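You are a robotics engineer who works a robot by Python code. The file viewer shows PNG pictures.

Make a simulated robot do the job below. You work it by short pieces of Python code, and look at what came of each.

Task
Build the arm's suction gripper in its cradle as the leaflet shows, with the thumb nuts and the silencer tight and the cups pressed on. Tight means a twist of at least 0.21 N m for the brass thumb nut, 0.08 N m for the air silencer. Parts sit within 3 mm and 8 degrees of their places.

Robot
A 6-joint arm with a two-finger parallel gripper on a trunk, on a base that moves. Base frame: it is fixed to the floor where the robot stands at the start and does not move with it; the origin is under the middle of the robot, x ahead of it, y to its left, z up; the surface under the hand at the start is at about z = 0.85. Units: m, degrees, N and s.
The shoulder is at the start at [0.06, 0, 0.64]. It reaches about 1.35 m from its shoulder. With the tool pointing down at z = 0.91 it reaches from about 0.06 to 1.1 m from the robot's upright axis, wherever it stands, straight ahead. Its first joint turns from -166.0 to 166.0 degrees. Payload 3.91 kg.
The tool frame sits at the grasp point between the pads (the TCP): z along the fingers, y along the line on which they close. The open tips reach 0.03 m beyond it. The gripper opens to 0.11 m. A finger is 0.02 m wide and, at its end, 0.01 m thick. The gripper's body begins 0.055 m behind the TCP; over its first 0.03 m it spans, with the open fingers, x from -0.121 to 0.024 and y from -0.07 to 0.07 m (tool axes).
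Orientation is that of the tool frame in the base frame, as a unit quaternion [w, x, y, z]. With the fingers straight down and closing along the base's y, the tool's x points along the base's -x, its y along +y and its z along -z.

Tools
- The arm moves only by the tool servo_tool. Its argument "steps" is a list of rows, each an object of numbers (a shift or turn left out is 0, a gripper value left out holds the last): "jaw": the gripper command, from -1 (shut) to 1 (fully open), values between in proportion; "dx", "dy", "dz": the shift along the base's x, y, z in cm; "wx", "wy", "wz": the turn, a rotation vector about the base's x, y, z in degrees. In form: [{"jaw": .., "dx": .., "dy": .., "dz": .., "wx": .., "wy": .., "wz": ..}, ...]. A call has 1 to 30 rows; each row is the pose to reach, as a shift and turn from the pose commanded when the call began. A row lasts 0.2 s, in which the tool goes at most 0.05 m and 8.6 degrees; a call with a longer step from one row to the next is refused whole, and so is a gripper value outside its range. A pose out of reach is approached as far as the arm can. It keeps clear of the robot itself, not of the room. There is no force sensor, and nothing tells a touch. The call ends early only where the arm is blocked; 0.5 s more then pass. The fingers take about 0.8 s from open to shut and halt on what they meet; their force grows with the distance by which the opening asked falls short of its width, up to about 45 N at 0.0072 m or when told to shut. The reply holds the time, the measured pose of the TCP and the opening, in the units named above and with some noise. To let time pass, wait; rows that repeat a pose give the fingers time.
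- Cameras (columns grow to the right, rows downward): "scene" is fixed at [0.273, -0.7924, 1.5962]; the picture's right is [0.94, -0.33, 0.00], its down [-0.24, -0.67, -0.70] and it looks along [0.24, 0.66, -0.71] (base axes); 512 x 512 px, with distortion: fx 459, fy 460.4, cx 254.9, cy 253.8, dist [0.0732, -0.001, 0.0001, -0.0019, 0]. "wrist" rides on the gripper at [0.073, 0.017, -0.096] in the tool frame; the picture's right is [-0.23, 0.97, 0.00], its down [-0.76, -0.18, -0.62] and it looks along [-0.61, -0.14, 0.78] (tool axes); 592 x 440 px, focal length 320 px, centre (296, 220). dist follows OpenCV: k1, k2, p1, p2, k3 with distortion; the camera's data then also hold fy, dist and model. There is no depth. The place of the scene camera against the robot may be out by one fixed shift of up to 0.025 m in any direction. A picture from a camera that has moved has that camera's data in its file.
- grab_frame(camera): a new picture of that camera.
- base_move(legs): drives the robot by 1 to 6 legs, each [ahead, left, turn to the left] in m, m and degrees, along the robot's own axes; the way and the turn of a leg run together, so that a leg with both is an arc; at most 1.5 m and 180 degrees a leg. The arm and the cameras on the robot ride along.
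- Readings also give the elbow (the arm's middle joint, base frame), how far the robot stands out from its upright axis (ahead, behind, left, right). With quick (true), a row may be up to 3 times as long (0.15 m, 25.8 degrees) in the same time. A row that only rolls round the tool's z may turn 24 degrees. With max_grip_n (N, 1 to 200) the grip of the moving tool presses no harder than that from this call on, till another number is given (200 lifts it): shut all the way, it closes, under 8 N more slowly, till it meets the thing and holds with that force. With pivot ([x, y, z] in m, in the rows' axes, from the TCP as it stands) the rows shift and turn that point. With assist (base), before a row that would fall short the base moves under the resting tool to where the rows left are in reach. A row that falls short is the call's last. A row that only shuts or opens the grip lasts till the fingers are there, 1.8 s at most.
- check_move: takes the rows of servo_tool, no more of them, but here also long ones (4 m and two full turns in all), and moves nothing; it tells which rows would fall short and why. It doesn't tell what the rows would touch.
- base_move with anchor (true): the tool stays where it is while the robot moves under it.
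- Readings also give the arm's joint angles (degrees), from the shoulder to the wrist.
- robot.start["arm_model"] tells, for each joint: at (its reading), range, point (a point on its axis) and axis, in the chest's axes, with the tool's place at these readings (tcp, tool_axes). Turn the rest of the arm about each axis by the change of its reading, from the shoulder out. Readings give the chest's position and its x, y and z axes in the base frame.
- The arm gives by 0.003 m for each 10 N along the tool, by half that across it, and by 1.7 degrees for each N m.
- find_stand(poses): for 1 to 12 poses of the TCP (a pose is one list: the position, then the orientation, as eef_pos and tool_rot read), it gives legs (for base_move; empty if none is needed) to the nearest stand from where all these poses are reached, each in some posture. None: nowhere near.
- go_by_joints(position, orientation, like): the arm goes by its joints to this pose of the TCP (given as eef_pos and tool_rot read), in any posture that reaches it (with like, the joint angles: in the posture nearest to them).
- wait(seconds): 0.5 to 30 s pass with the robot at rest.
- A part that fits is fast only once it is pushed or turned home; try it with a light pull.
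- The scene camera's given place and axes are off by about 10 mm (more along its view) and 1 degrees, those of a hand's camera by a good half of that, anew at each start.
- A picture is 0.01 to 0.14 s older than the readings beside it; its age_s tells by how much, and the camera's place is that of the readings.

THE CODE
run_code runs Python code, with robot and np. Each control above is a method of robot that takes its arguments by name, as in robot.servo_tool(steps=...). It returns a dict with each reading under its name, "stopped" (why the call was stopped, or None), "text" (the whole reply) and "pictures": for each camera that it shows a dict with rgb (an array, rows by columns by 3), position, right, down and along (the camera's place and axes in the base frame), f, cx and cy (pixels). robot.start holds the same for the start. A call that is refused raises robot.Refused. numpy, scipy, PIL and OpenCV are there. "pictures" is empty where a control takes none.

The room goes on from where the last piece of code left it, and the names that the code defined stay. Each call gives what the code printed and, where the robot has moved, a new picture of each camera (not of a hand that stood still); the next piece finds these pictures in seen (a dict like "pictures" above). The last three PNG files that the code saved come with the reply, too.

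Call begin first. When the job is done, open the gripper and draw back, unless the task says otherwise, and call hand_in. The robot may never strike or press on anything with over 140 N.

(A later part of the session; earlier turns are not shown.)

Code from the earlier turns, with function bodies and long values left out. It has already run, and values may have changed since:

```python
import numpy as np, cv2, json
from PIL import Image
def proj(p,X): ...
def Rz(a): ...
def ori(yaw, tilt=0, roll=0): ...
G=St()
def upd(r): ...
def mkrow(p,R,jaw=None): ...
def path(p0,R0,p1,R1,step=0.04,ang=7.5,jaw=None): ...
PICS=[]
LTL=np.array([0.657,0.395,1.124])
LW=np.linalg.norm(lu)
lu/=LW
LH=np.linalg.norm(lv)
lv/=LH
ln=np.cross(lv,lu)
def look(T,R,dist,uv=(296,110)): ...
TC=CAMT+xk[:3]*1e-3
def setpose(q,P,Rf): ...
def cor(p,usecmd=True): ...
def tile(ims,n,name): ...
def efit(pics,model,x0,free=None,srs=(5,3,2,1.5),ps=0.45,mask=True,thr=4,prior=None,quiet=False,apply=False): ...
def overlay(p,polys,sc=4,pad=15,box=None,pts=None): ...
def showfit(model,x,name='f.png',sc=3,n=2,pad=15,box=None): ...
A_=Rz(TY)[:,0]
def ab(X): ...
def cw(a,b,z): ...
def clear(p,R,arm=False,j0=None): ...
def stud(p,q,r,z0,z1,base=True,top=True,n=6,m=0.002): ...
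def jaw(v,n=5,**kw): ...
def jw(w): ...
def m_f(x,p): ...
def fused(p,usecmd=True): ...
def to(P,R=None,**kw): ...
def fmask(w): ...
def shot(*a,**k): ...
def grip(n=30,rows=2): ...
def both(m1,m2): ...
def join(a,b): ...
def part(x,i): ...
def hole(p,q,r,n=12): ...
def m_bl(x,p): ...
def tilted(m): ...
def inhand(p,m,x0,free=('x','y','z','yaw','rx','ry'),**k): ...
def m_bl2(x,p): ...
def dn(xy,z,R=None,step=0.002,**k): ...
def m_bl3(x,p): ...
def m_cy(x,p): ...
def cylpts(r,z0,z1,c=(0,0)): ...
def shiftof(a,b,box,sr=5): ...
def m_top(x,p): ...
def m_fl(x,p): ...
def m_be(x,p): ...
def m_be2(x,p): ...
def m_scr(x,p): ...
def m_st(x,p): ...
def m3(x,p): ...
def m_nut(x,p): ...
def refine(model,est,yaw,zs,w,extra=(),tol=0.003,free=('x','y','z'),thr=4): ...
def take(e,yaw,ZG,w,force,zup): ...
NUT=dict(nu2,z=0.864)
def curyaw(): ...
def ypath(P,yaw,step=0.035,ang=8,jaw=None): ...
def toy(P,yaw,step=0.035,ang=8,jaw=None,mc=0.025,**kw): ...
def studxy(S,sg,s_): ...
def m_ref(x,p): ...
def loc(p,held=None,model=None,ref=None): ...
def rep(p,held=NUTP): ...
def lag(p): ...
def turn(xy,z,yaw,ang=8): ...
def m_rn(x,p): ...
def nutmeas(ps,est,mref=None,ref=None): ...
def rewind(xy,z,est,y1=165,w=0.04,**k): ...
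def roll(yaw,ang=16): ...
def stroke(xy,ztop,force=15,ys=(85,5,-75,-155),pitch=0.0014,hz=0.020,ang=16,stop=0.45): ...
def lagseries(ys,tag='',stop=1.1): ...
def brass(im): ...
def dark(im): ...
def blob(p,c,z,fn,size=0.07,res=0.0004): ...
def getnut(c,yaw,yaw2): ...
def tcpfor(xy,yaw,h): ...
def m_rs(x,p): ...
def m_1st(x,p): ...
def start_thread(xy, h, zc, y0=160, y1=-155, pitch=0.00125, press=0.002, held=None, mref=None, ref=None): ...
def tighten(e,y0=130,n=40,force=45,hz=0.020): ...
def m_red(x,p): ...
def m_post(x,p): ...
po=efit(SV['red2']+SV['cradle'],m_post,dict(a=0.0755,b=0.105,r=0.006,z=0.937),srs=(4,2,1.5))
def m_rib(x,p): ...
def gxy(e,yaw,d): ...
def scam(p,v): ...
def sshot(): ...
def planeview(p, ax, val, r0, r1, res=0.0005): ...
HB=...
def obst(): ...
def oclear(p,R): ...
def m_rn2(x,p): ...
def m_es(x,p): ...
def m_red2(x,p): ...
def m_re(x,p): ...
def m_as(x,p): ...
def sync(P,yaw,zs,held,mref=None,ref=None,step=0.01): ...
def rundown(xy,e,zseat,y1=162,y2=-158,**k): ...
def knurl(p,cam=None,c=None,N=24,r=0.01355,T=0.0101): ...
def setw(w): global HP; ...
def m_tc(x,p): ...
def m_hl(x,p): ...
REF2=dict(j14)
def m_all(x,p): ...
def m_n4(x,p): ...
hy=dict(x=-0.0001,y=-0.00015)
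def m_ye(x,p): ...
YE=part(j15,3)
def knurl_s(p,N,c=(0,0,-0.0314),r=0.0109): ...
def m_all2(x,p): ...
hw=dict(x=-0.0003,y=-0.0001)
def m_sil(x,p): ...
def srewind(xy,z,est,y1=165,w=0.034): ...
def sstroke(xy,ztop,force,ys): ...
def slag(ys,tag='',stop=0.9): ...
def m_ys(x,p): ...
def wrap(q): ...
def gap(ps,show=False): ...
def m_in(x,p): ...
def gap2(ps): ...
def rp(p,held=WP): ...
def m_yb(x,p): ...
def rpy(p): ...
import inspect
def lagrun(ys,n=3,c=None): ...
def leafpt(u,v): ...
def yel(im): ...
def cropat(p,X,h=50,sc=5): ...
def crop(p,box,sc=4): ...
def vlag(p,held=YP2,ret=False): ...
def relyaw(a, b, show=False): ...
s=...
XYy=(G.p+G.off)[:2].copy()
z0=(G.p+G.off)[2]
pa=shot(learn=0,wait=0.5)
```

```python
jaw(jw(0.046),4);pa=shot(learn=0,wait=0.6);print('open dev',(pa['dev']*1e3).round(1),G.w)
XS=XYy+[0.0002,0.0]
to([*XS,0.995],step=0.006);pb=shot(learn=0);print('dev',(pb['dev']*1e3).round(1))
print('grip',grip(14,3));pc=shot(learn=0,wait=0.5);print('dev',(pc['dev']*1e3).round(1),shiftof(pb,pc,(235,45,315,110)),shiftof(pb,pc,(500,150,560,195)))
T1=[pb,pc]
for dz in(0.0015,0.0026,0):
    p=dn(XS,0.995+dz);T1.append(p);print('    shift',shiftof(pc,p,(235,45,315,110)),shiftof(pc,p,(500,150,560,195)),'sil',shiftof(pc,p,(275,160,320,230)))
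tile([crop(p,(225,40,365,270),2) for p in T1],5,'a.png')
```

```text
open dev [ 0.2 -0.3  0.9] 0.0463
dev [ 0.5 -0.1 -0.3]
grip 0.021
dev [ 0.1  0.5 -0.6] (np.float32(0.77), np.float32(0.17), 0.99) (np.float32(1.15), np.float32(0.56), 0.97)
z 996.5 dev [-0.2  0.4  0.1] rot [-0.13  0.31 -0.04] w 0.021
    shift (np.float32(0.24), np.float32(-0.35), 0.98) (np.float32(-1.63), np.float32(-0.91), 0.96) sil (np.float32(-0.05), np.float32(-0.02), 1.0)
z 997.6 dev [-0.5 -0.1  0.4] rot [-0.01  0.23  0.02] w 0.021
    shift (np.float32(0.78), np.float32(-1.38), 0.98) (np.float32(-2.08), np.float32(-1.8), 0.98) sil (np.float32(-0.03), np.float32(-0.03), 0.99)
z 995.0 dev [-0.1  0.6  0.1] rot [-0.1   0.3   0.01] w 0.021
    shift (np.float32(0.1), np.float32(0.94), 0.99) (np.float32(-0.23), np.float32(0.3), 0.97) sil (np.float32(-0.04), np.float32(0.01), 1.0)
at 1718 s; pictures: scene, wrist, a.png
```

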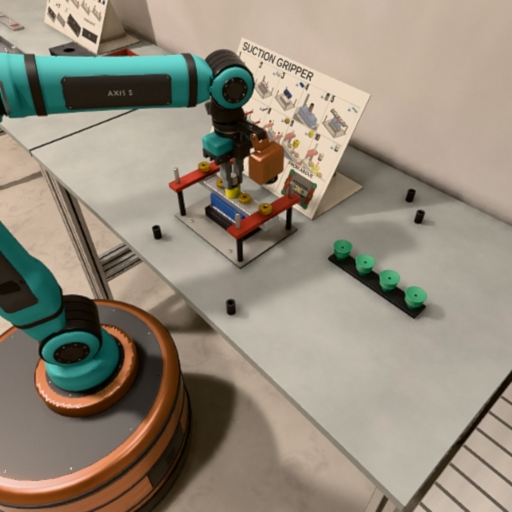

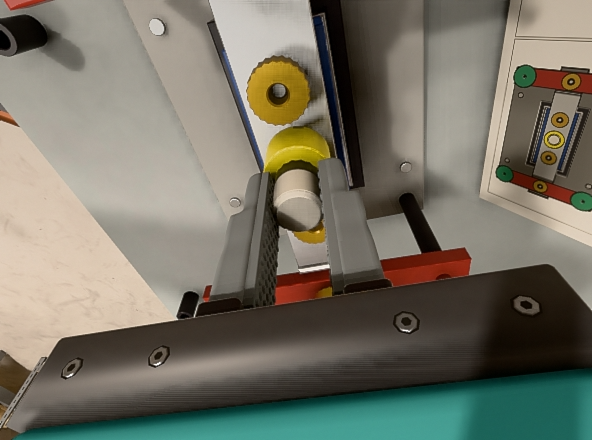

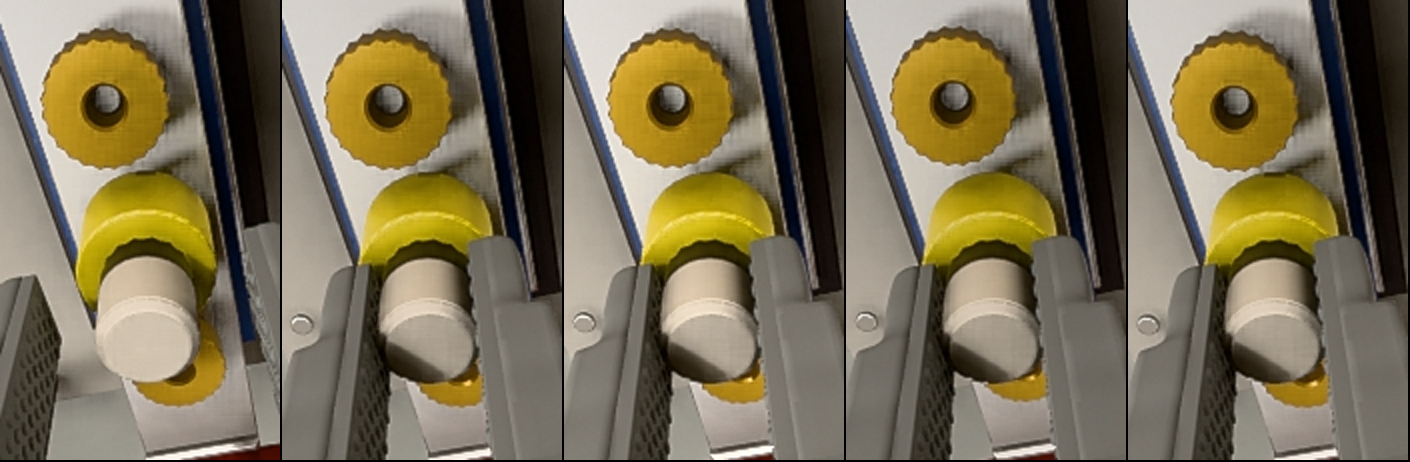

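```python
jaw(jw(0.0245),6);upd(robot.wait(seconds=0.6));print(G.w)
T2=[]
for z in(0.9915,0.989,0.986,0.983,0.980,0.977,0.974):
    p=dn(XS,z,step=0.0015);T2.append(p)
    print('    M z %.1f'%((z+p['dev'][2])*1e3),'shift',shiftof(T2[max(0,len(T2)-2)],p,(235,45,315,110)),'sil',shiftof(T2[max(0,len(T2)-2)],p,(280,170,318,230)))
    if abs(G.p[2]+G.off[2]-z)>1e-4: print('stopped');break
p=dn(XS,0.9895,step=0.003);T2.append(p)
tile([crop(p,(225,40,365,270),2) for p in T2],4,'a.png')
```

```text
0.0248
z 991.5 dev [-0.4 -0.7  0.5] rot [-0.18 -0.19  0.02] w 0.0248
    M z 992.0 shift (np.float32(0.0), np.float32(-0.01), 1.0) sil (np.float32(0.02), np.float32(-0.03), 1.0)
z 989.0 dev [-0.1  0.5  2.3] rot [-0.22 -0.22  0.07] w 0.0251
    M z 991.3 shift (np.float32(-0.81), np.float32(0.9), 0.99) sil (np.float32(0.11), np.float32(1.12), 0.99)
z 986.0 dev [-0.1  0.5  5.2] rot [-0.21 -0.26  0.09] w 0.0251
    M z 991.2 shift (np.float32(-0.03), np.float32(0.02), 1.0) sil (np.float32(0.06), np.float32(0.03), 1.0)
z 983.0 dev [-0.2  0.6  8.2] rot [-0.25 -0.3   0.07] w 0.0251
    M z 991.2 shift (np.float32(0.01), np.float32(0.03), 1.0) sil (np.float32(0.05), np.float32(0.04), 1.0)
z 980.0 dev [-0.3  0.4 11.2] rot [-0.07 -0.23  0.02] w 0.0251
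    M z 991.2 shift (np.float32(0.07), np.float32(0.04), 1.0) sil (np.float32(0.02), np.float32(-0.08), 1.0)
z 977.0 dev [-0.5  0.4 14.2] rot [-0.07 -0.35  0.02] w 0.0251
    M z 991.2 shift (np.float32(0.02), np.float32(0.0), 1.0) sil (np.float32(0.07), np.float32(0.02), 1.0)
z 974.0 dev [-0.8  0.2 17.9] rot [-0.07 -0.46  0.05] w 0.0251
    M z 991.9 shift (np.float32(0.0), np.float32(0.03), 1.0) sil (np.float32(0.12), np.float32(0.02), 1.0)
z 989.5 dev [-0.5  0.2  1.8] rot [-0.04  0.07  0.07] w 0.0249
at 1731 s; pictures: scene, wrist, a.png
```

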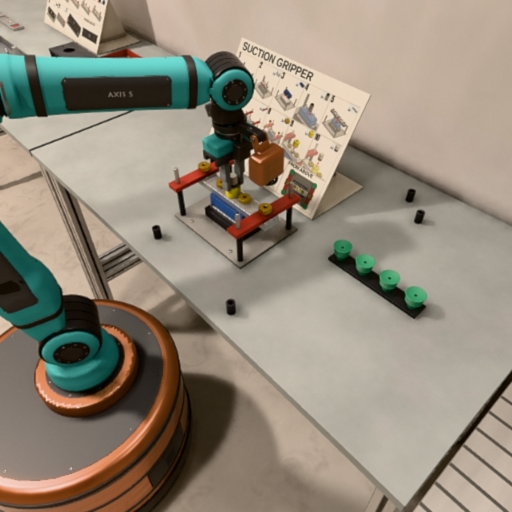

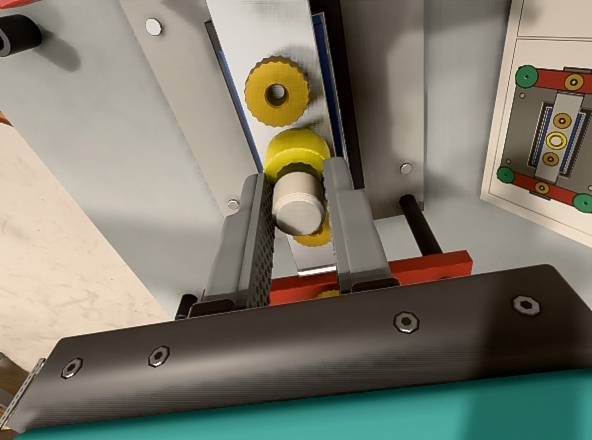

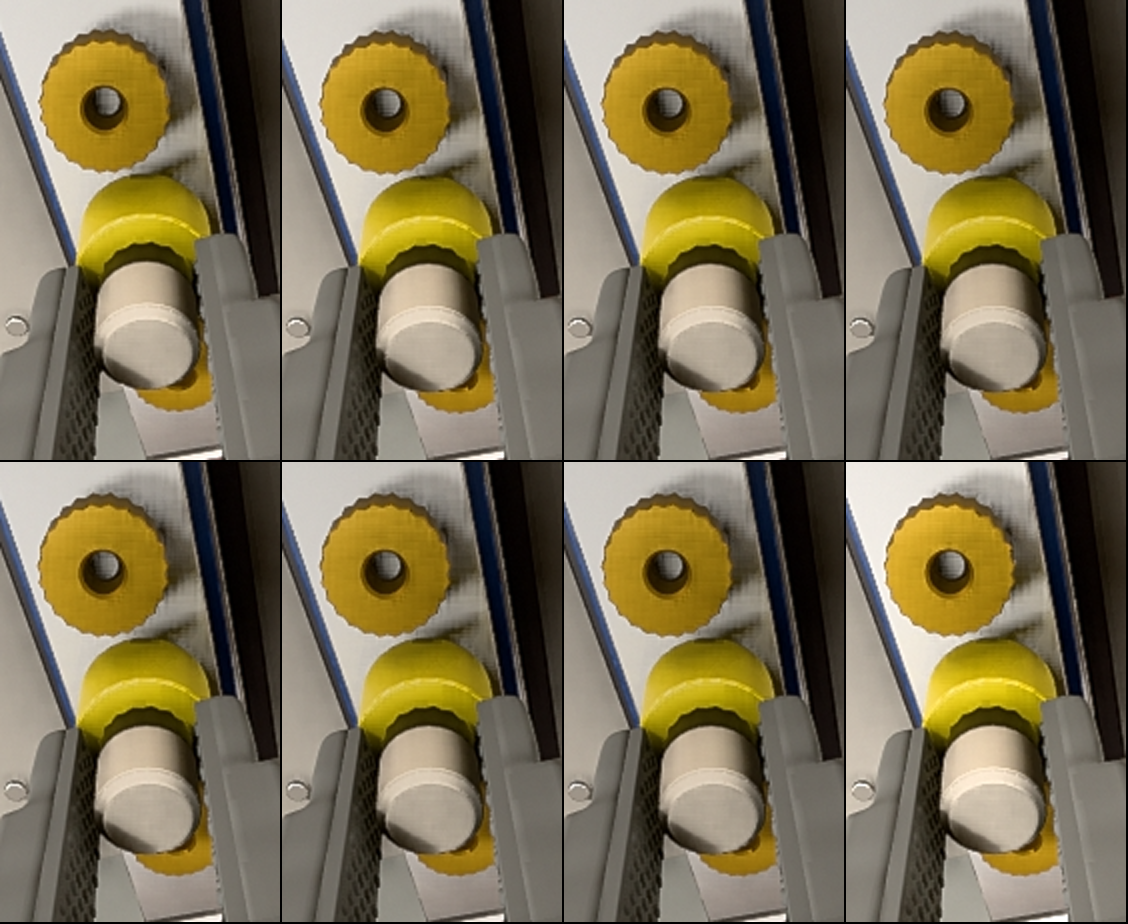

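```python
def pulltest(xy,z,dzs=(0.0018,0.003,0),bx=((235,45,315,110),(500,150,560,195))):
    pc=shot(learn=0,wait=0.4);out=[pc]
    for dz in dzs:
        p=dn(xy,z+dz);out.append(p);print('    shift',*[tuple(float(v) for v in shiftof(pc,p,b)[:2]) for b in bx])
    return out
to([*XS,0.995],step=0.003)
print('grip',grip(14,3))
T3=pulltest(XS,0.995)
```

```text
grip 0.0211
Traceback (most recent call last):
  File "code133", line 8, in <module>
    T3=pulltest(XS,0.995)
  File "code133", line 2, in pulltest
    pc=shot(learn=0,wait=0.4);out=[pc]
  File "code25", line 25, in shot
    p=_shot(*a,**k);p['mask']=fmask(p['w']);return p
  File "code25", line 10, in shot
    if wait: upd(robot.wait(seconds=wait))
                 ~~~~~~~~~~^^^^^^^^^^^^^^
Refused: 0.4 is not a number from 0.5 to 30
at 1733 s; pictures: scene, wrist
```

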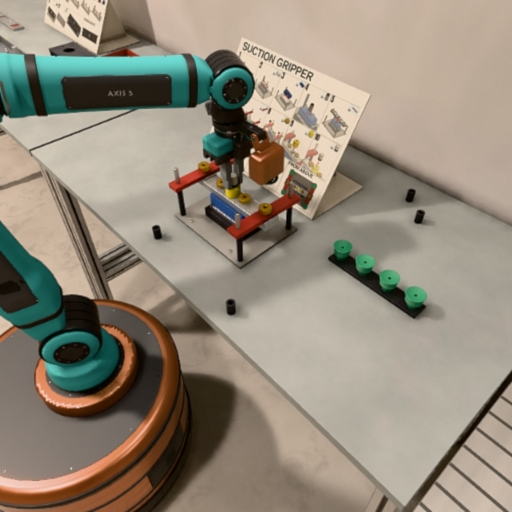

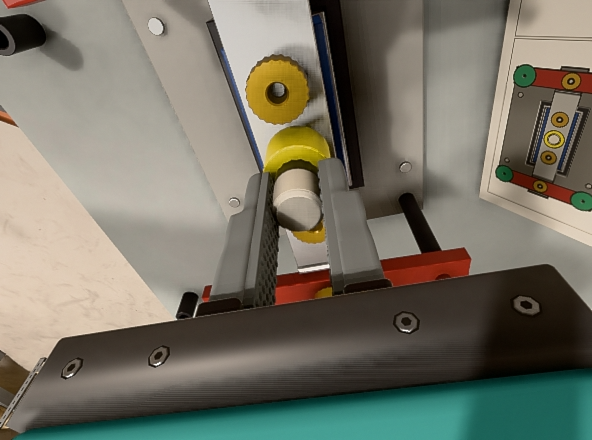

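```python
def pulltest(xy,z,dzs=(0.0018,0.003,0),bx=((235,45,315,110),(500,150,560,195))):
    pc=shot(learn=0,wait=0.5);out=[pc];print('start dev',(pc['dev']*1e3).round(1))
    for dz in dzs:
        p=dn(xy,z+dz);out.append(p);print('    shift',*[tuple(round(float(v),2) for v in shiftof(pc,p,b)[:2]) for b in bx])
    return out
T3=pulltest(XS,0.995)
```

```text
start dev [ 0.2  0.2 -0.5]
z 996.8 dev [ 0.3  0.3 -2.2] rot [-0.11  0.3   0.09] w 0.0211
    shift (-0.02, 0.02) (0.15, 0.03)
z 998.0 dev [ 0.2 -0.7 -0. ] rot [-0.1   0.14  0.08] w 0.0211
    shift (2.03, -2.98) (-1.98, -3.04)
z 995.0 dev [ 0.4  0.  -0. ] rot [-0.11  0.25  0.05] w 0.0211
    shift (0.91, 0.08) (0.21, 0.03)
at 1737 s; pictures: scene, wrist
```

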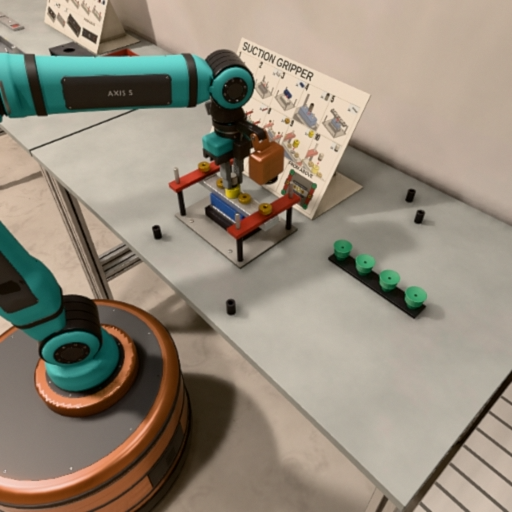

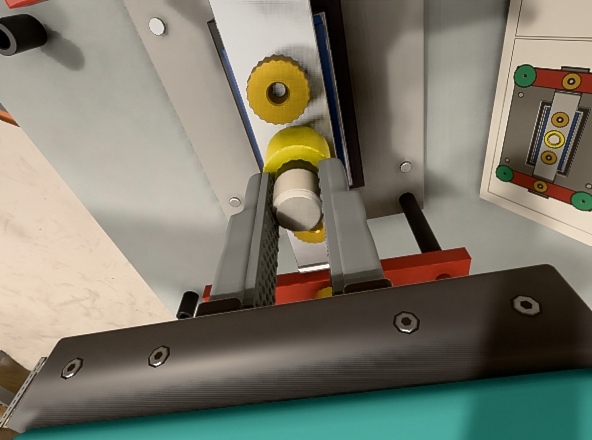

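```python
jaw(jw(0.034),4)
toy([*XS,0.9957],110,ang=20);p=shot(learn=0);print('dev',(p['dev']*1e3).round(1));rp(p)
print('baseline 663-682',np.mean([lag(cor(PICS[i])) for i in range(663,683)]),' light grip',np.mean([lag(cor(PICS[i])) for i in range(683,703)]))
print('grip',grip(35,3));g0=shot(learn=0,wait=0.5);print('dev',(g0['dev']*1e3).round(1),knurl_s(g0,17))
SB=(278,170,318,228)
for z in(0.9925,0.9895):
    p=dn(XS,z,step=0.0015);print('   in-hand shift',shiftof(g0,p,SB))
L6=slag(list(range(104,78,-4)),'push20',stop=0.75)
print([tuple(round(float(v),2) for v in shiftof(g0,l[4],SB)) for l in L6]);print([(l[4]['dev']*1e3).round(1) for l in L6])
```

```text
dev [ 0.1  0.2 -0.2]
   vis [497.7   5.1 995.6] vis-cmd [-0.6 -0.8 -0.1] in-hand z -7.09
baseline 663-682 0.131  light grip 0.061
grip 0.0205
dev [ 0.2  0.4 -0.2] (-5.8, 147.6)
z 992.5 dev [0.3 0.4 2.3] rot [0.06 0.22 0.01] w 0.0205
   in-hand shift (np.float32(0.03), np.float32(0.02), 1.0)
z 989.5 dev [0.3 0.6 5.1] rot [ 0.11 -0.01 -0.04] w 0.0205
   in-hand shift (np.float32(0.04), np.float32(0.0), 1.0)
push20 [104: +0.25 k-5.9 w20.5] [100: +0.26 k-5.9 w20.5] [96: +0.41 k-5.8 w20.5] [92: +0.11 k-5.8 w20.5] [88: +0.11 k-5.7 w20.5] [84: +0.26 k-5.7 w20.5] [80: +0.28 k-5.5 w20.5]
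   mean lag 0.24 sd 0.10
[(-0.61, 1.28, 0.92), (0.44, 4.64, 0.83), (0.86, 5.23, 0.75), (1.52, 4.83, 0.66), (2.23, 4.65, 0.59), (2.75, 4.04, 0.51), (2.8, 4.2, 0.4)]
[array([-0. ,  0.1,  5.5]), array([ 0.5, -0.2,  5.5]), array([0.6, 0.4, 5.5]), array([-0.3,  0.1,  6.3]), array([-0.6,  0.5,  6.4]), array([ 0.3, -0.1,  5.3]), array([0.1, 1. , 5.6])]
at 1755 s; pictures: scene, wrist
```

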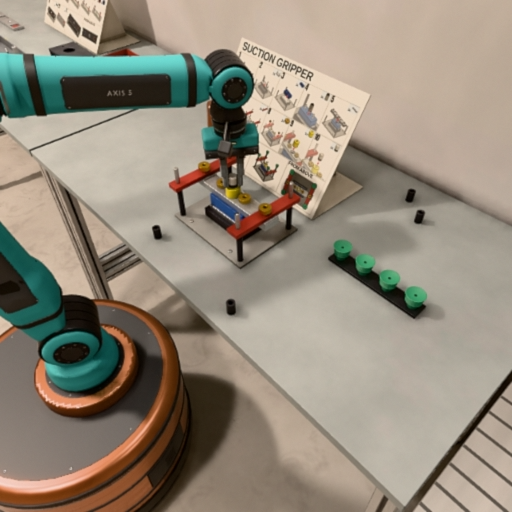

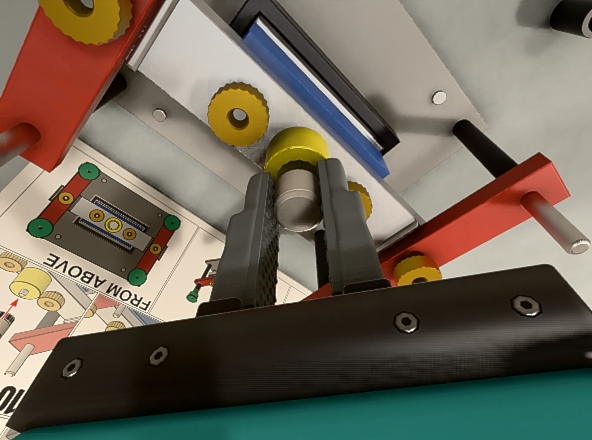

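```python
print('grip',grip(45,2))
for z in(0.9868,0.984): p=dn(XS,z,step=0.0015)
L7=slag(list(range(76,16,-4)),'push36',stop=0.8)
print([round(l[4]['dev'][2]*1e3,1) for l in L7])
tile([crop(p,(245,110,350,250),3) for p in(g0,L6[-1][4],L7[0][4],L7[-1][4])],4,'a.png')
```

```text
grip 0.0204
z 986.8 dev [0.4 0.4 8.8] rot [ 0.11 -0.1   0.02] w 0.0204
z 984.0 dev [ 0.3  0.5 11.6] rot [ 0.16 -0.17  0.03] w 0.0204
push36 [76: +0.05 k-6.0 w20.4] [72: +0.32 k-5.5 w20.4] [68: +0.31 k-5.6 w20.4] [64: +0.33 k-5.3 w20.4] [60: +0.39 k-4.8 w20.4] [56: +0.38 k-4.9 w20.4] [52: +0.38 k-4.8 w20.4] [48: +0.58 k-4.7 w20.4] [44: +0.34 k-4.9 w20.4] [40: +0.40 k-4.7 w20.4] [36: +0.67 k-4.6 w20.4] [32: +0.43 k-4.6 w20.4] [28: +0.36 k-4.3 w20.4] [24: +0.69 k-4.3 w20.4] [20: +0.13 k-4.1 w20.4]
   mean lag 0.38 sd 0.16
[np.float64(11.4), np.float64(11.2), np.float64(10.8), np.float64(11.4), np.float64(10.9), np.float64(10.8), np.float64(11.0), np.float64(11.0), np.float64(11.1), np.float64(10.3), np.float64(10.8), np.float64(10.4), np.float64(10.9), np.float64(10.5), np.float64(9.9)]
at 1778 s; pictures: scene, wrist, a.png
```

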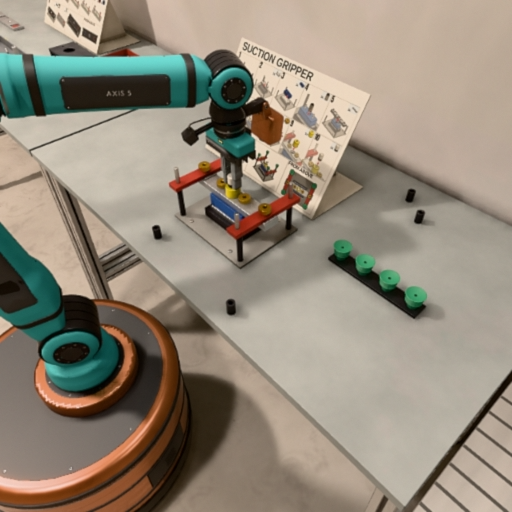

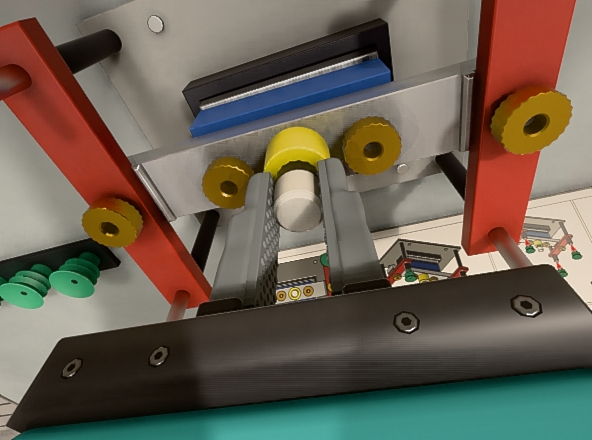

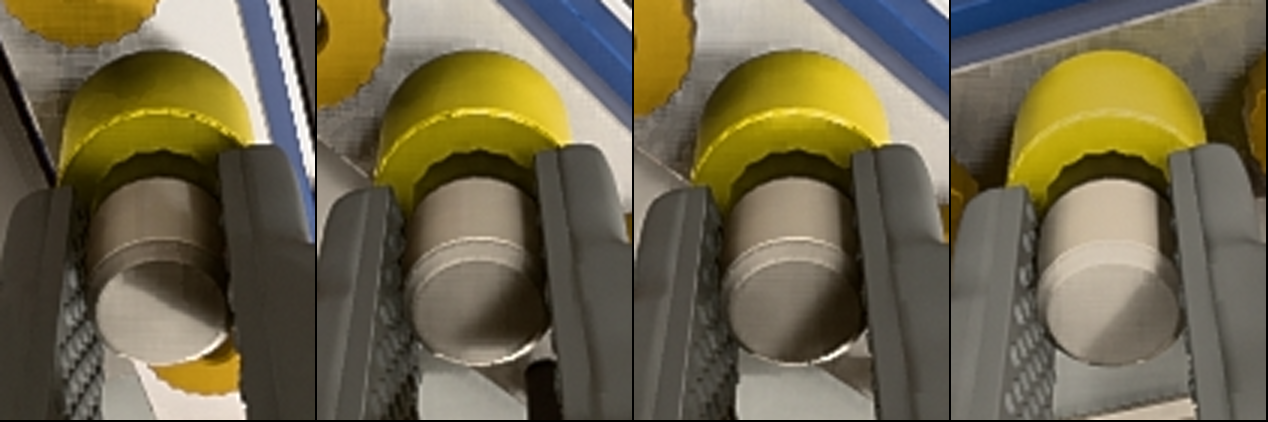

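```python
for l in(L6[0],L6[-1],L7[0],L7[7],L7[-1]): rp(l[4])
for z in(0.982,0.980): p=dn(XS,z,step=0.0015)
L8=slag(list(range(17,-14,-3)),'push48',stop=0.9)
print([float(round(l[4]['dev'][2]*1e3,1)) for l in L8]);rp(L8[-1][4])
zz=0.980+L8[-1][4]['dev'][2]-0.001
p=dn(XS,zz,step=0.003);print(lag(p),knurl_s(p,17));rp(p)
jaw(jw(0.036),5);p=shot(learn=0);print(G.w,knurl_s(p,17),(p['dev']*1e3).round(1));print(NUT,G.nuts)
```

```text
vis [497.8   6.2 993.3] vis-cmd [-0.5  0.3  3.8] in-hand z -7.45
   vis [498.8   5.9 994.1] vis-cmd [ 0.5 -0.   4.6] in-hand z -7.38
   vis [498.3   6.6 988.1] vis-cmd [0.  0.7 4.1] in-hand z -7.59
   vis [498.1   5.4 985.4] vis-cmd [-0.2 -0.5  1.4] in-hand z -7.34
   vis [497.3   5.4 986.7] vis-cmd [-1.  -0.5  2.7] in-hand z -7.10
z 982.0 dev [-0.  -0.4 11.9] rot [ 0.2  -0.23  0.01] w 0.0204
z 980.0 dev [ 0.  -0.5 13.9] rot [ 0.28 -0.19 -0.05] w 0.0204
push48 [17: +0.62 k-2.3 w20.4] [14: +0.28 k-1.7 w20.4] [11: +0.79 k-1.5 w20.4] [8: +0.52 k-1.3 w20.4] [5: +0.61 k-1.5 w20.4] [2: +0.60 k-1.6 w20.4] [-1: +0.26 k-1.3 w20.4] [-4: +0.32 k-1.2 w20.4] [-7: +0.66 k-1.3 w20.6] [-10: +0.58 k-1.0 w20.6] [-13: +0.35 k-0.7 w20.6]
   mean lag 0.51 sd 0.17
[14.2, 14.6, 13.9, 13.9, 14.1, 13.9, 14.7, 14.3, 13.7, 13.7, 14.1]
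   vis [497.7   6.4 984.8] vis-cmd [-0.6  0.5  4.8] in-hand z -5.90
z 993.1 dev [ 0.8 -0.7  0.9] rot [ 0.3  -0.04  0.13] w 0.0205
0.13 (-0.7, 301.1)
   vis [498.2   5.5 993.7] vis-cmd [-0.1 -0.4  0.6] in-hand z -5.90
0.0354 (-5.5, 303.5) [-0.5 -0.4  0. ]
{'x': np.float64(0.3763516178016267), 'y': np.float64(-0.12009573384356047), 'z': 0.864, 'T': np.float64(0.01008461263367308), 'r': np.float64(0.013548255990513819), 'rh': np.float64(0.005120661498907024)} [{'x': np.float64(0.4834342819057484), 'y': np.float64(0.04100653989184372), 'z': np.float64(0.9520450841958165), 'T': np.float64(0.01008461263367308), 'r': np.float64(0.013548255990513819), 'rh': np.float64(0.005120661498907024)}, {'x': np.float64(0.5134653980529618), 'y': np.float64(-0.02942942609663137), 'z': np.float64(0.9521786694244366), 'T': np.float64(0.01008461263367308), 'r': np.float64(0.013548255990513819), 'rh': np.float64(0.005120661498907024)}, {'x': np.float64(0.4579959735612206), 'y': np.float64(0.10241371820587801), 'z': np.float64(0.9646803086212066), 'T': np.float64(0.01008461263367308), 'r': np.float64(0.013548255990513819), 'rh': np.float64(0.005120661498907024)}, {'x': np.float64(0.5380827714977632), 'y': np.float64(-0.09038513711647368), 'z': np.float64(0.9642691148286879), 'T': np.float64(0.01008461263367308), 'r': np.float64(0.013548255990513819), 'rh': np.float64(0.005120661498907024)}]
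at 1798 s; pictures: scene, wrist
```

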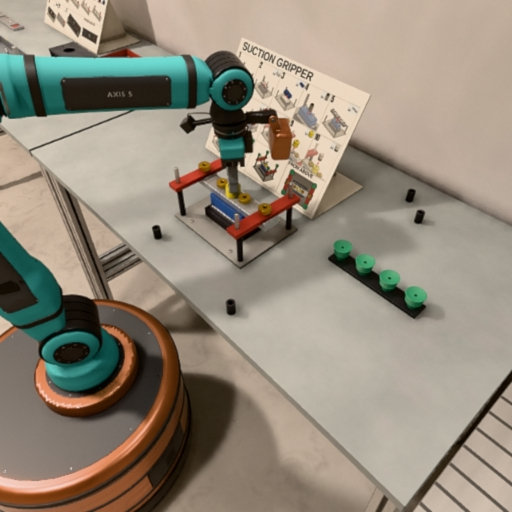

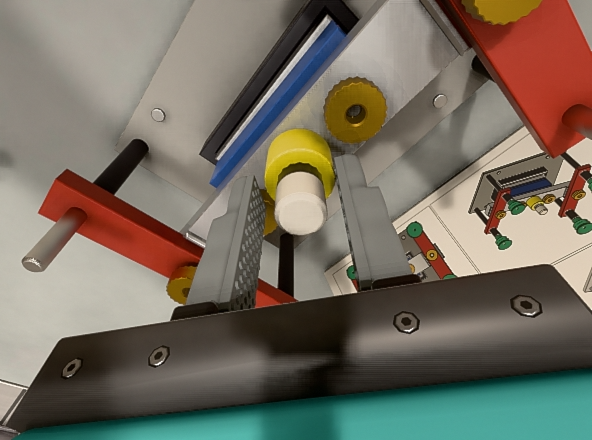

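```python
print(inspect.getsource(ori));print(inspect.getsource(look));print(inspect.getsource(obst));print(HB);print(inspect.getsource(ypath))
G.extra.append(cylpts(0.011,0.97,0.9885,XS))
toy([*XS,1.06],curyaw(),step=0.02)
toy(cw(-0.12,0,1.07),23,ang=12,jaw=1)
for t in(45,60,-60):
    R=ori(23,t);print(t,R[:,2].round(2),(R@TC).round(3))
```

```text
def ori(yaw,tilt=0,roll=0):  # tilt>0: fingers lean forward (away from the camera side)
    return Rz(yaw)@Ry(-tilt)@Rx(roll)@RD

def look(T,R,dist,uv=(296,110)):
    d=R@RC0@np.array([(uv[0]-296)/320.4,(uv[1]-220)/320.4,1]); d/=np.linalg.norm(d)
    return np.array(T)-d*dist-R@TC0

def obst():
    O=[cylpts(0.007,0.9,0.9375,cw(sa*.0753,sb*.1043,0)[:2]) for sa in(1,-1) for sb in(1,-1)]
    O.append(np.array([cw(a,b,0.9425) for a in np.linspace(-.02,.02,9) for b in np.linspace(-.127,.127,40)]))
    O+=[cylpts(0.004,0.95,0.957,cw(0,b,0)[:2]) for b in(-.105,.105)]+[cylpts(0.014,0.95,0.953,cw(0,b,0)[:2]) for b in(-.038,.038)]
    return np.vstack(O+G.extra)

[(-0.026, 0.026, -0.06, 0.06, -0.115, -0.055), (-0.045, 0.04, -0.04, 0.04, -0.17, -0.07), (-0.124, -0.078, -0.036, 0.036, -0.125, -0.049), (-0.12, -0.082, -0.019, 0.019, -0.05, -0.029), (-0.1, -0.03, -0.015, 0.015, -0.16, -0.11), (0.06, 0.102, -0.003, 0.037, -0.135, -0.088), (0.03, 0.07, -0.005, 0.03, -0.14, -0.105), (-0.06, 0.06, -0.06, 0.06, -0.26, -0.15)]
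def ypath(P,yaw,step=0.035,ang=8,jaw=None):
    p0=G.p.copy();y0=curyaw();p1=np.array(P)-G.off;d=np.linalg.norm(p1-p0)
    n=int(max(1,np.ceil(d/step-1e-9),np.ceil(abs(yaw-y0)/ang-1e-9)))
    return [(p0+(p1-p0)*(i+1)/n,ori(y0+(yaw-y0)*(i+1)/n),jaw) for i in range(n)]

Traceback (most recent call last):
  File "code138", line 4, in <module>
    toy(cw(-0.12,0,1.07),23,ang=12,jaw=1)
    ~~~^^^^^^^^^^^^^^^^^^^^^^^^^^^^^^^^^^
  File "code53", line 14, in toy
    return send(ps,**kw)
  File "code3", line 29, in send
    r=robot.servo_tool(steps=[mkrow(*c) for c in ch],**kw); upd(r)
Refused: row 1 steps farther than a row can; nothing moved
at 1799 s; pictures: scene, wrist
```

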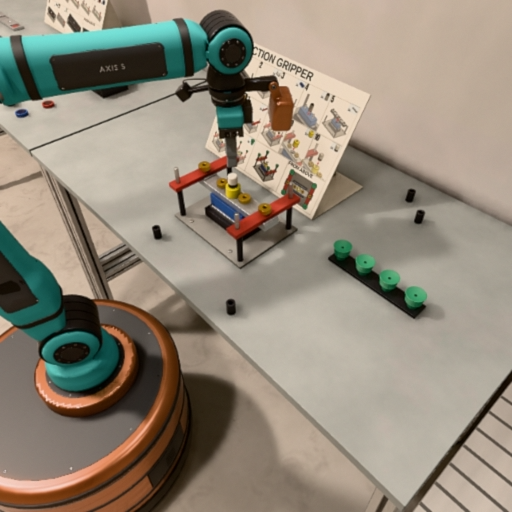

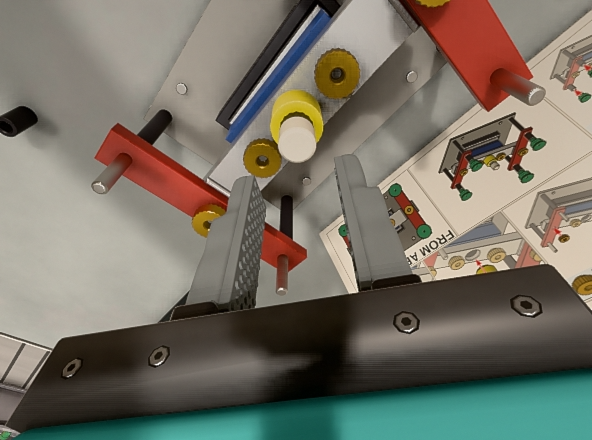

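```python
toy(cw(-0.12,0,1.07),23,ang=8,jaw=1);setw(0.11)
Rv=ori(23,55);Pv=cw(-0.10,0.0,0.975)
print('cam',ab(Pv+Rv@TC),(Pv+Rv@TC)[2]);print(clear(Pv,Rv,True),oclear(Pv,Rv),clear(Pv,Rv))
for a_,b_,_ in path(G.p,G.R,Pv-G.off,Rv,0.03,8): print(oclear(a_,b_).min(),clear(a_,b_,True)[2:],round(clear(a_,b_)[1],3))
q=setpose(dict(PICS[-1]),Pv,Rv);print(proj(q,np.array([[*XS,0.938],[*XS,0.988]])))
print(robot.check_move(steps=[mkrow(Pv-G.off,Rv,None)])['text'][:400])
```

```text
cam [-0.2273  0.0179] 0.9677049082315694
(np.float64(0.239), np.float64(0.404), array([ 27., -38.,   0., 137.,  52.,  52., -73.]), np.float64(0.0)) [ 77.9 102.  106.   96.1 149.1 128.8 140.3 164.9] (np.float64(0.23913929586500549), np.float64(0.9419212178814149))
110.4 (array([ 10., -27.,   0., 115.,   4.,  86., -33.]), np.float64(0.0)) 1.025
108.8 (array([ 12., -30.,   0., 118.,   9.,  79., -36.]), np.float64(0.0)) 1.01
106.2 (array([ 15., -32.,   0., 122.,  15.,  72., -41.]), np.float64(0.0)) 0.997
102.8 (array([ 18., -34.,   0., 125.,  22.,  66., -46.]), np.float64(0.0)) 0.984
92.6 (array([ 21., -36.,   0., 129.,  31.,  60., -54.]), np.float64(0.0)) 0.971
83.9 (array([ 25., -37.,   0., 133.,  41.,  56., -63.]), np.float64(0.0)) 0.959
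77.0 (array([ 27., -38.,   0., 137.,  53.,  53., -73.]), np.float64(0.0)) 0.942
[[306.3011 159.6059]
 [319.772  229.1013]]
every row is in reach
at 1801 s; pictures: scene, wrist
```

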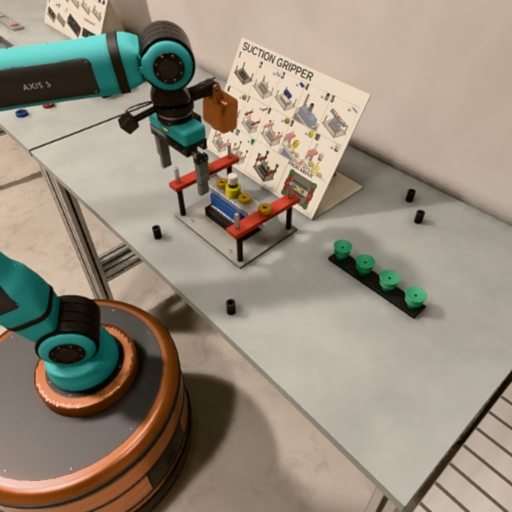

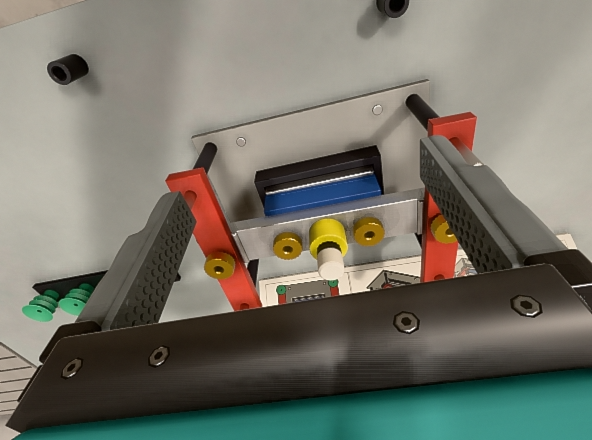

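```python
jaw(jw(0.08),3)
to(cw(-0.10,0,0.967),Rv,step=0.025,ang=6);sv=shot(learn=0,wait=1.0)
u,v=proj(sv,np.array([[*XS,0.955]]))[0].round().astype(int)
im=cv2.resize(sv['rgb'][v-60:v+60,u-90:u+90],None,fx=7,fy=7,interpolation=cv2.INTER_LANCZOS4)[::-1,::-1]
Image.fromarray(im).save('a.png');print(ab(sv['position']),sv['position'][2])
```

```text
[-0.2272  0.0179] 0.9596725132090939
at 1806 s; pictures: scene, wrist, a.png
```

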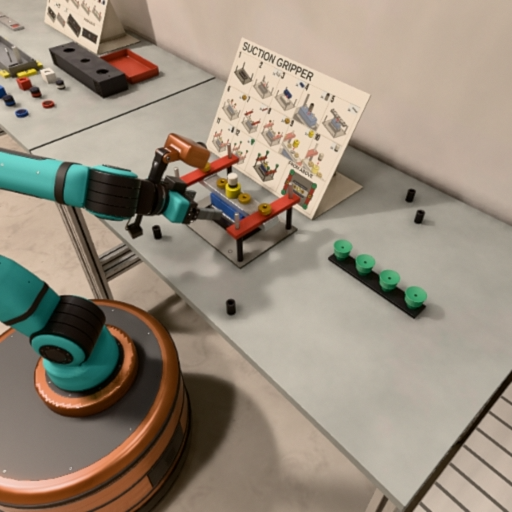

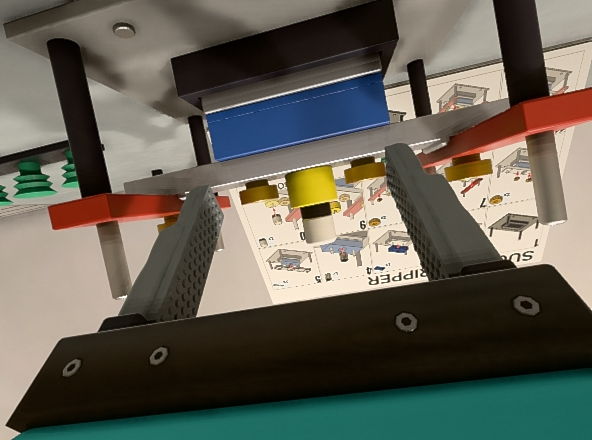

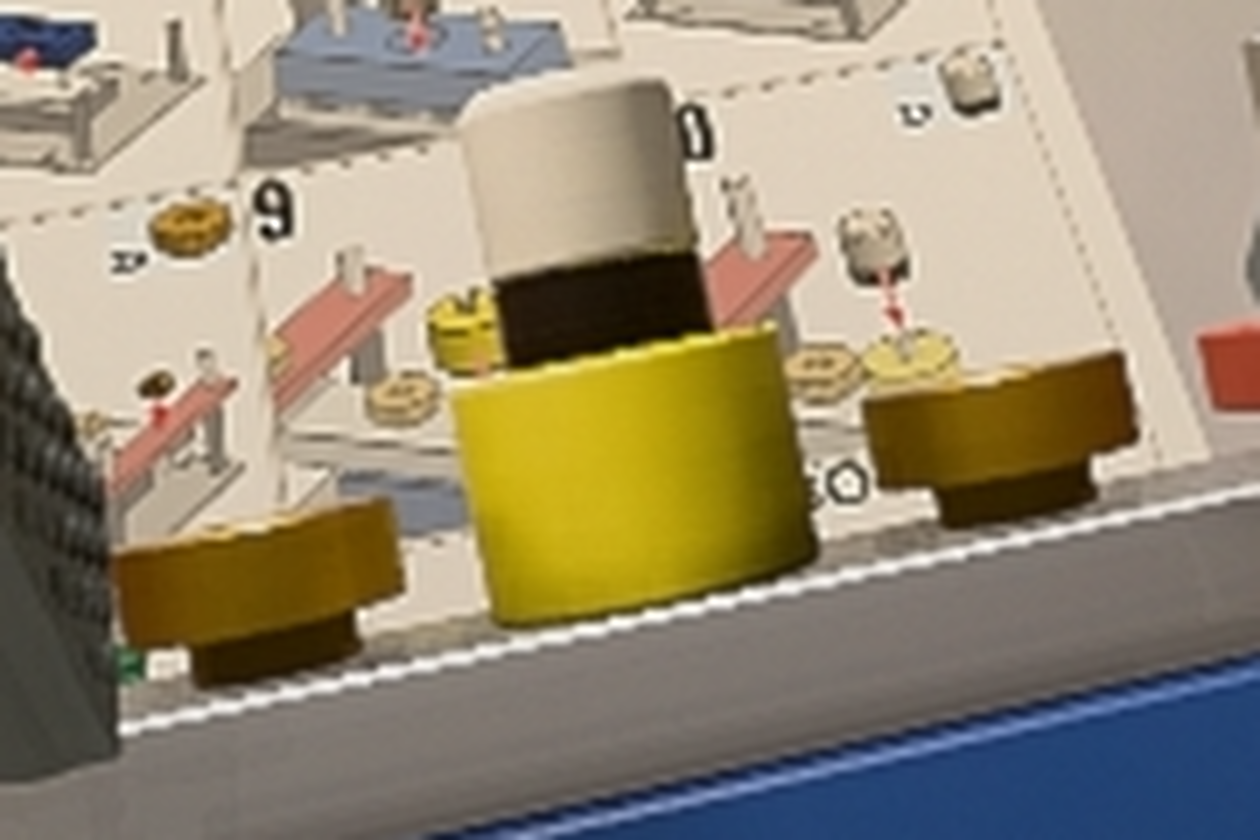

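```python
print(po)
to(cw(-0.12,0,1.07),ori(23),step=0.025,ang=6,jaw=1)
def asurvey(views=((-0.03,0,1.075,23),(-0.02,0.06,1.075,-20),(0,0.03,1.075,-67),(-0.02,-0.06,1.075,66),(0,-0.03,1.075,113))):
    ps=[]
    for a,b,z,y in views:
        toy(cw(a,b,z),y,jaw=1);ps.append(shot())
    return ps
AS=asurvey()
tile([p['rgb'] for p in AS],3,'a.png')
```

```text
{'a': np.float64(0.07524637093194918), 'b': np.float64(0.10417381992870528), 'r': np.float64(0.006779090622839161), 'z': np.float64(0.9365899128167245)}
at 1824 s; pictures: scene, wrist, a.png
```

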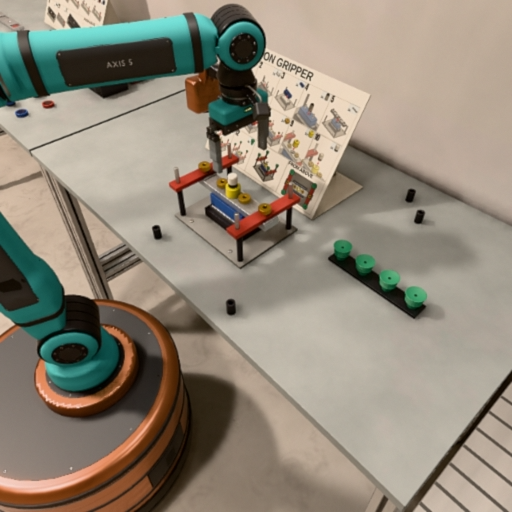

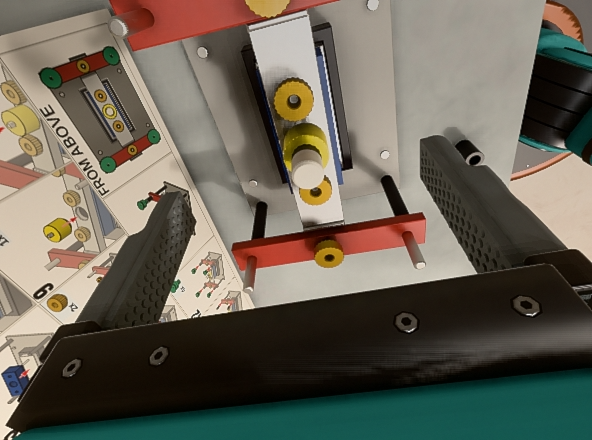

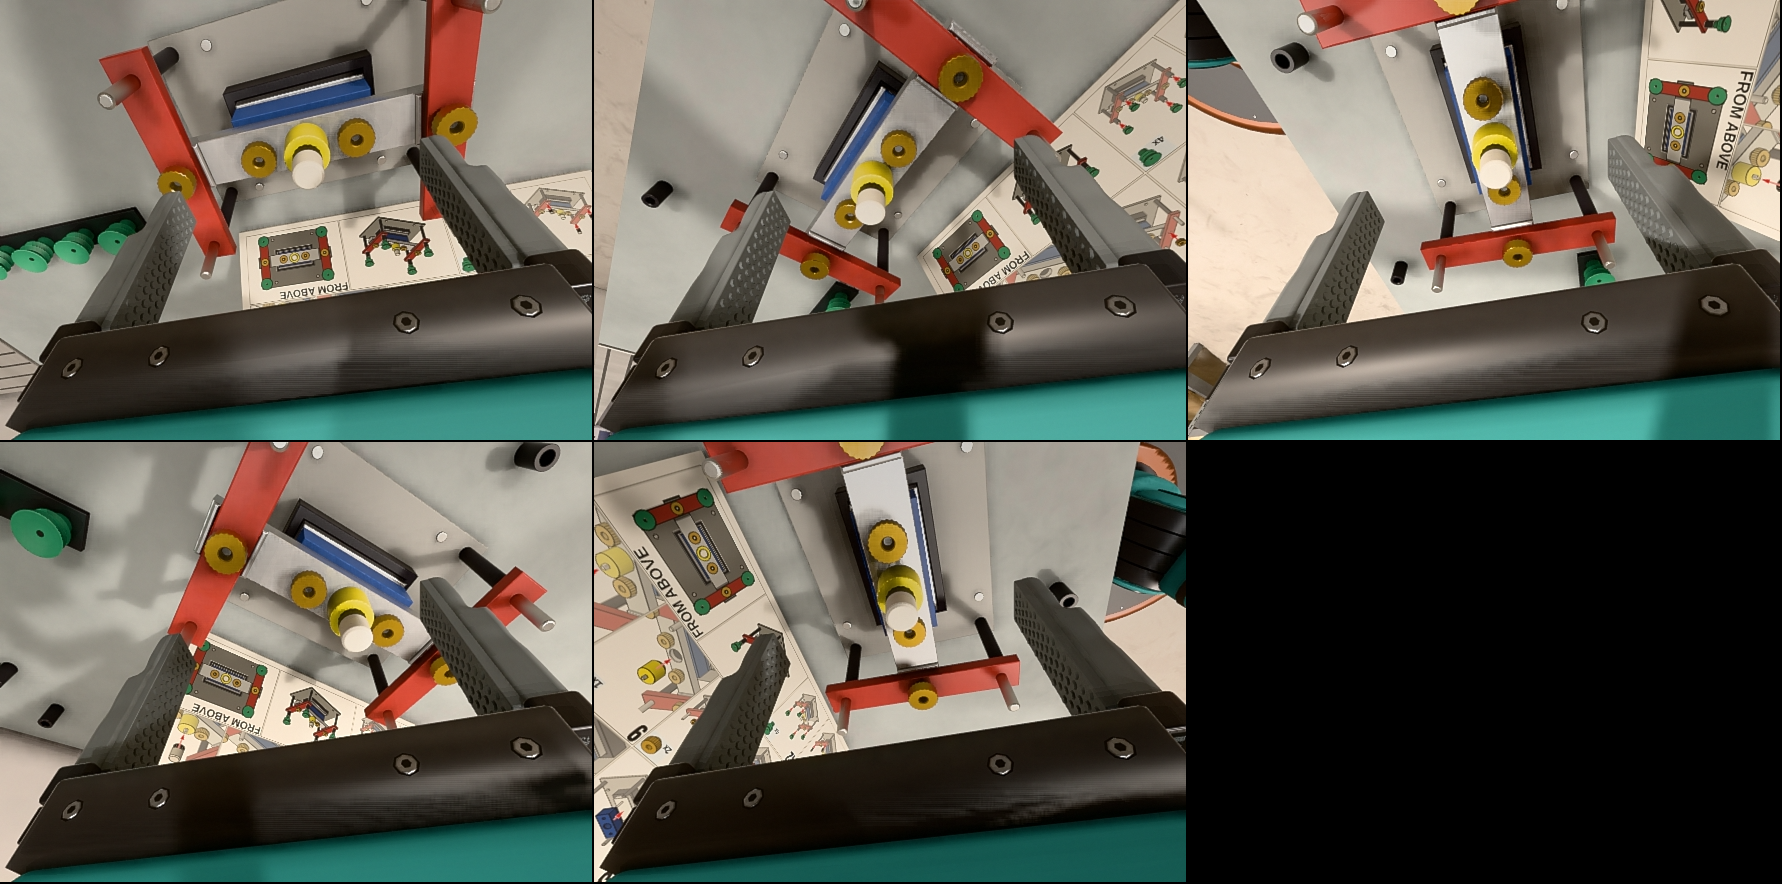

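```python
def m_post2(x,p):
    out=[];c=np.array([x['x1'],x['y1'],0]);Q=Rz(x['yaw1'])
    for sa in(1,-1):
        for sb in(1,-1): out+=stud(p,c+Q@[sa*0.07535,sb*0.1042,0],0.00678,0.862,0.915,base=False,top=False,n=6)
    return out
def m_st2(x,p): return m_all(x,p)+m_post2(x,p)
FREE=['x1','y1','yaw1','x2','y2','yaw2','x4','y4','yaw4','x5','y5','yaw5']
def pins(x):
    out={}
    for k,sb in((4,1),(5,-1)):
        r=part(x,k)
        for sg in(1,-1): out[(sg,sb)]=(np.array([r['x'],r['y'],0])+Rz(r['yaw'])@[0,sg*r['S'],0])[:2]
    return out
def report(x):
    c=np.array([x['x1'],x['y1']]);Q=Rz(x['yaw1'])[:2,:2]
    print('beam centre',((np.array([x['x2'],x['y2']])-c)@Q*1e3).round(2),'yaw %.2f'%(x['yaw2']-x['yaw1']))
    for k,sb in((4,1),(5,-1)): print(' bar',k,((np.array([x['x%d'%k],x['y%d'%k]])-c)@Q*1e3-[0,sb*104.2]).round(2),'yaw %.2f'%(x['yaw%d'%k]+90-x['yaw1']))
    for (sa,sb),P in pins(x).items():
        d=((P-c)@Q-[sa*x['S4'],sb*0.1042])*1e3;print('  pin',sa,sb,d.round(2),'|%.2f|'%np.hypot(*d))
def asfit(ps,x0):
    gn=G.nuts;G.nuts=[]
    try: x=efit(ps,m_st2,x0,free=FREE,srs=(4,3,2,1.5),thr=3,ps=0.6);report(x);showfit(m_st2,x,sc=2,n=3,box=(60,0,520,300))
    finally: G.nuts=gn
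    return x
X1=asfit(AS,REF2)
```

```text
x1=498.91±0.27  y1=6.52±0.27  yaw1=23.24±0.02  x2=498.96±7.63  y2=6.05±18.49  yaw2=22.41±0.05  x4=459.46±0.27  y4=103.64±0.27  yaw4=-68.63±0.04  x5=538.77±0.27  y5=-89.70±0.27  yaw5=-68.80±0.03 | n [196, 162, 220, 191, 222] mad 0.18 in 0.92
   shifts [[-0.03, -0.15, -0.29], [-0.24, -0.1, 0.45], [0.01, 0.44, -0.29], [0.17, 0.07, -0.56], [0.1, -0.27, -0.43]]
beam centre [-0.14 -0.46] yaw -0.84
 bar 4 [2.08 0.6 ] yaw -1.88
 bar 5 [-1.35  0.05] yaw -2.04
  pin 1 1 [ 2.04 -1.87] |2.77|
  pin -1 1 [2.12 3.07] |3.73|
  pin 1 -1 [-1.39 -2.64] |2.98|
  pin -1 -1 [-1.3   2.74] |3.03|
at 1824 s; pictures: none, as the robot has not moved
```

```python
setw(0.056)
cB=np.array([REF2['x1'],REF2['y1']])+(np.array([X1['x2']-X1['x1'],X1['y2']-X1['y1']])@A_[:2])*A_[:2]   # beam centre in my working frame
def beampt(b,yaw,da=0): return cB+Rz(yaw)[:2,:2]@[da,b]
YB=X1['yaw2'];gxy=beampt(-0.069,YB,0.0002);Rg=ori(YB-90)
print(oclear([*gxy,0.958],Rg),clear([*gxy,0.958],Rg,True))
def shifted(X):   # survey result moved onto my working frame (cradle centre as before)
    y=dict(X);d=np.array([REF2['x1']-X['x1'],REF2['y1']-X['y1']])
    for k in'1245': y['x'+k]+=d[0];y['y'+k]+=d[1]
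    return y
REF2=shifted(X1)
toy([*gxy,1.07],YB-90,jaw=jw(0.056))
p=sync(gxy,YB-90,(1.03,1.0),None)
tile([overlay(p,m_all(REF2,p),2,box=(60,0,520,300))],1,'a.png')
```

```text
[ 28.5  43.5  51.4  40.1  96.2  57.5  74.5 119.5] (np.float64(0.119), np.float64(0.209), array([   7.,  -12.,    0.,  114.,    0.,   78., -299.]), np.float64(0.0))
  vis-cmd [-0.36 -2.08 -0.03] dev [-0.4 -1.4 -0.2]
  vis-cmd [-0.05 -1.61 -1.28] dev [-0.3 -1.  -1.7]
off [-1.0229  0.448   0.3077]
at 1833 s; pictures: scene, wrist, a.png
```

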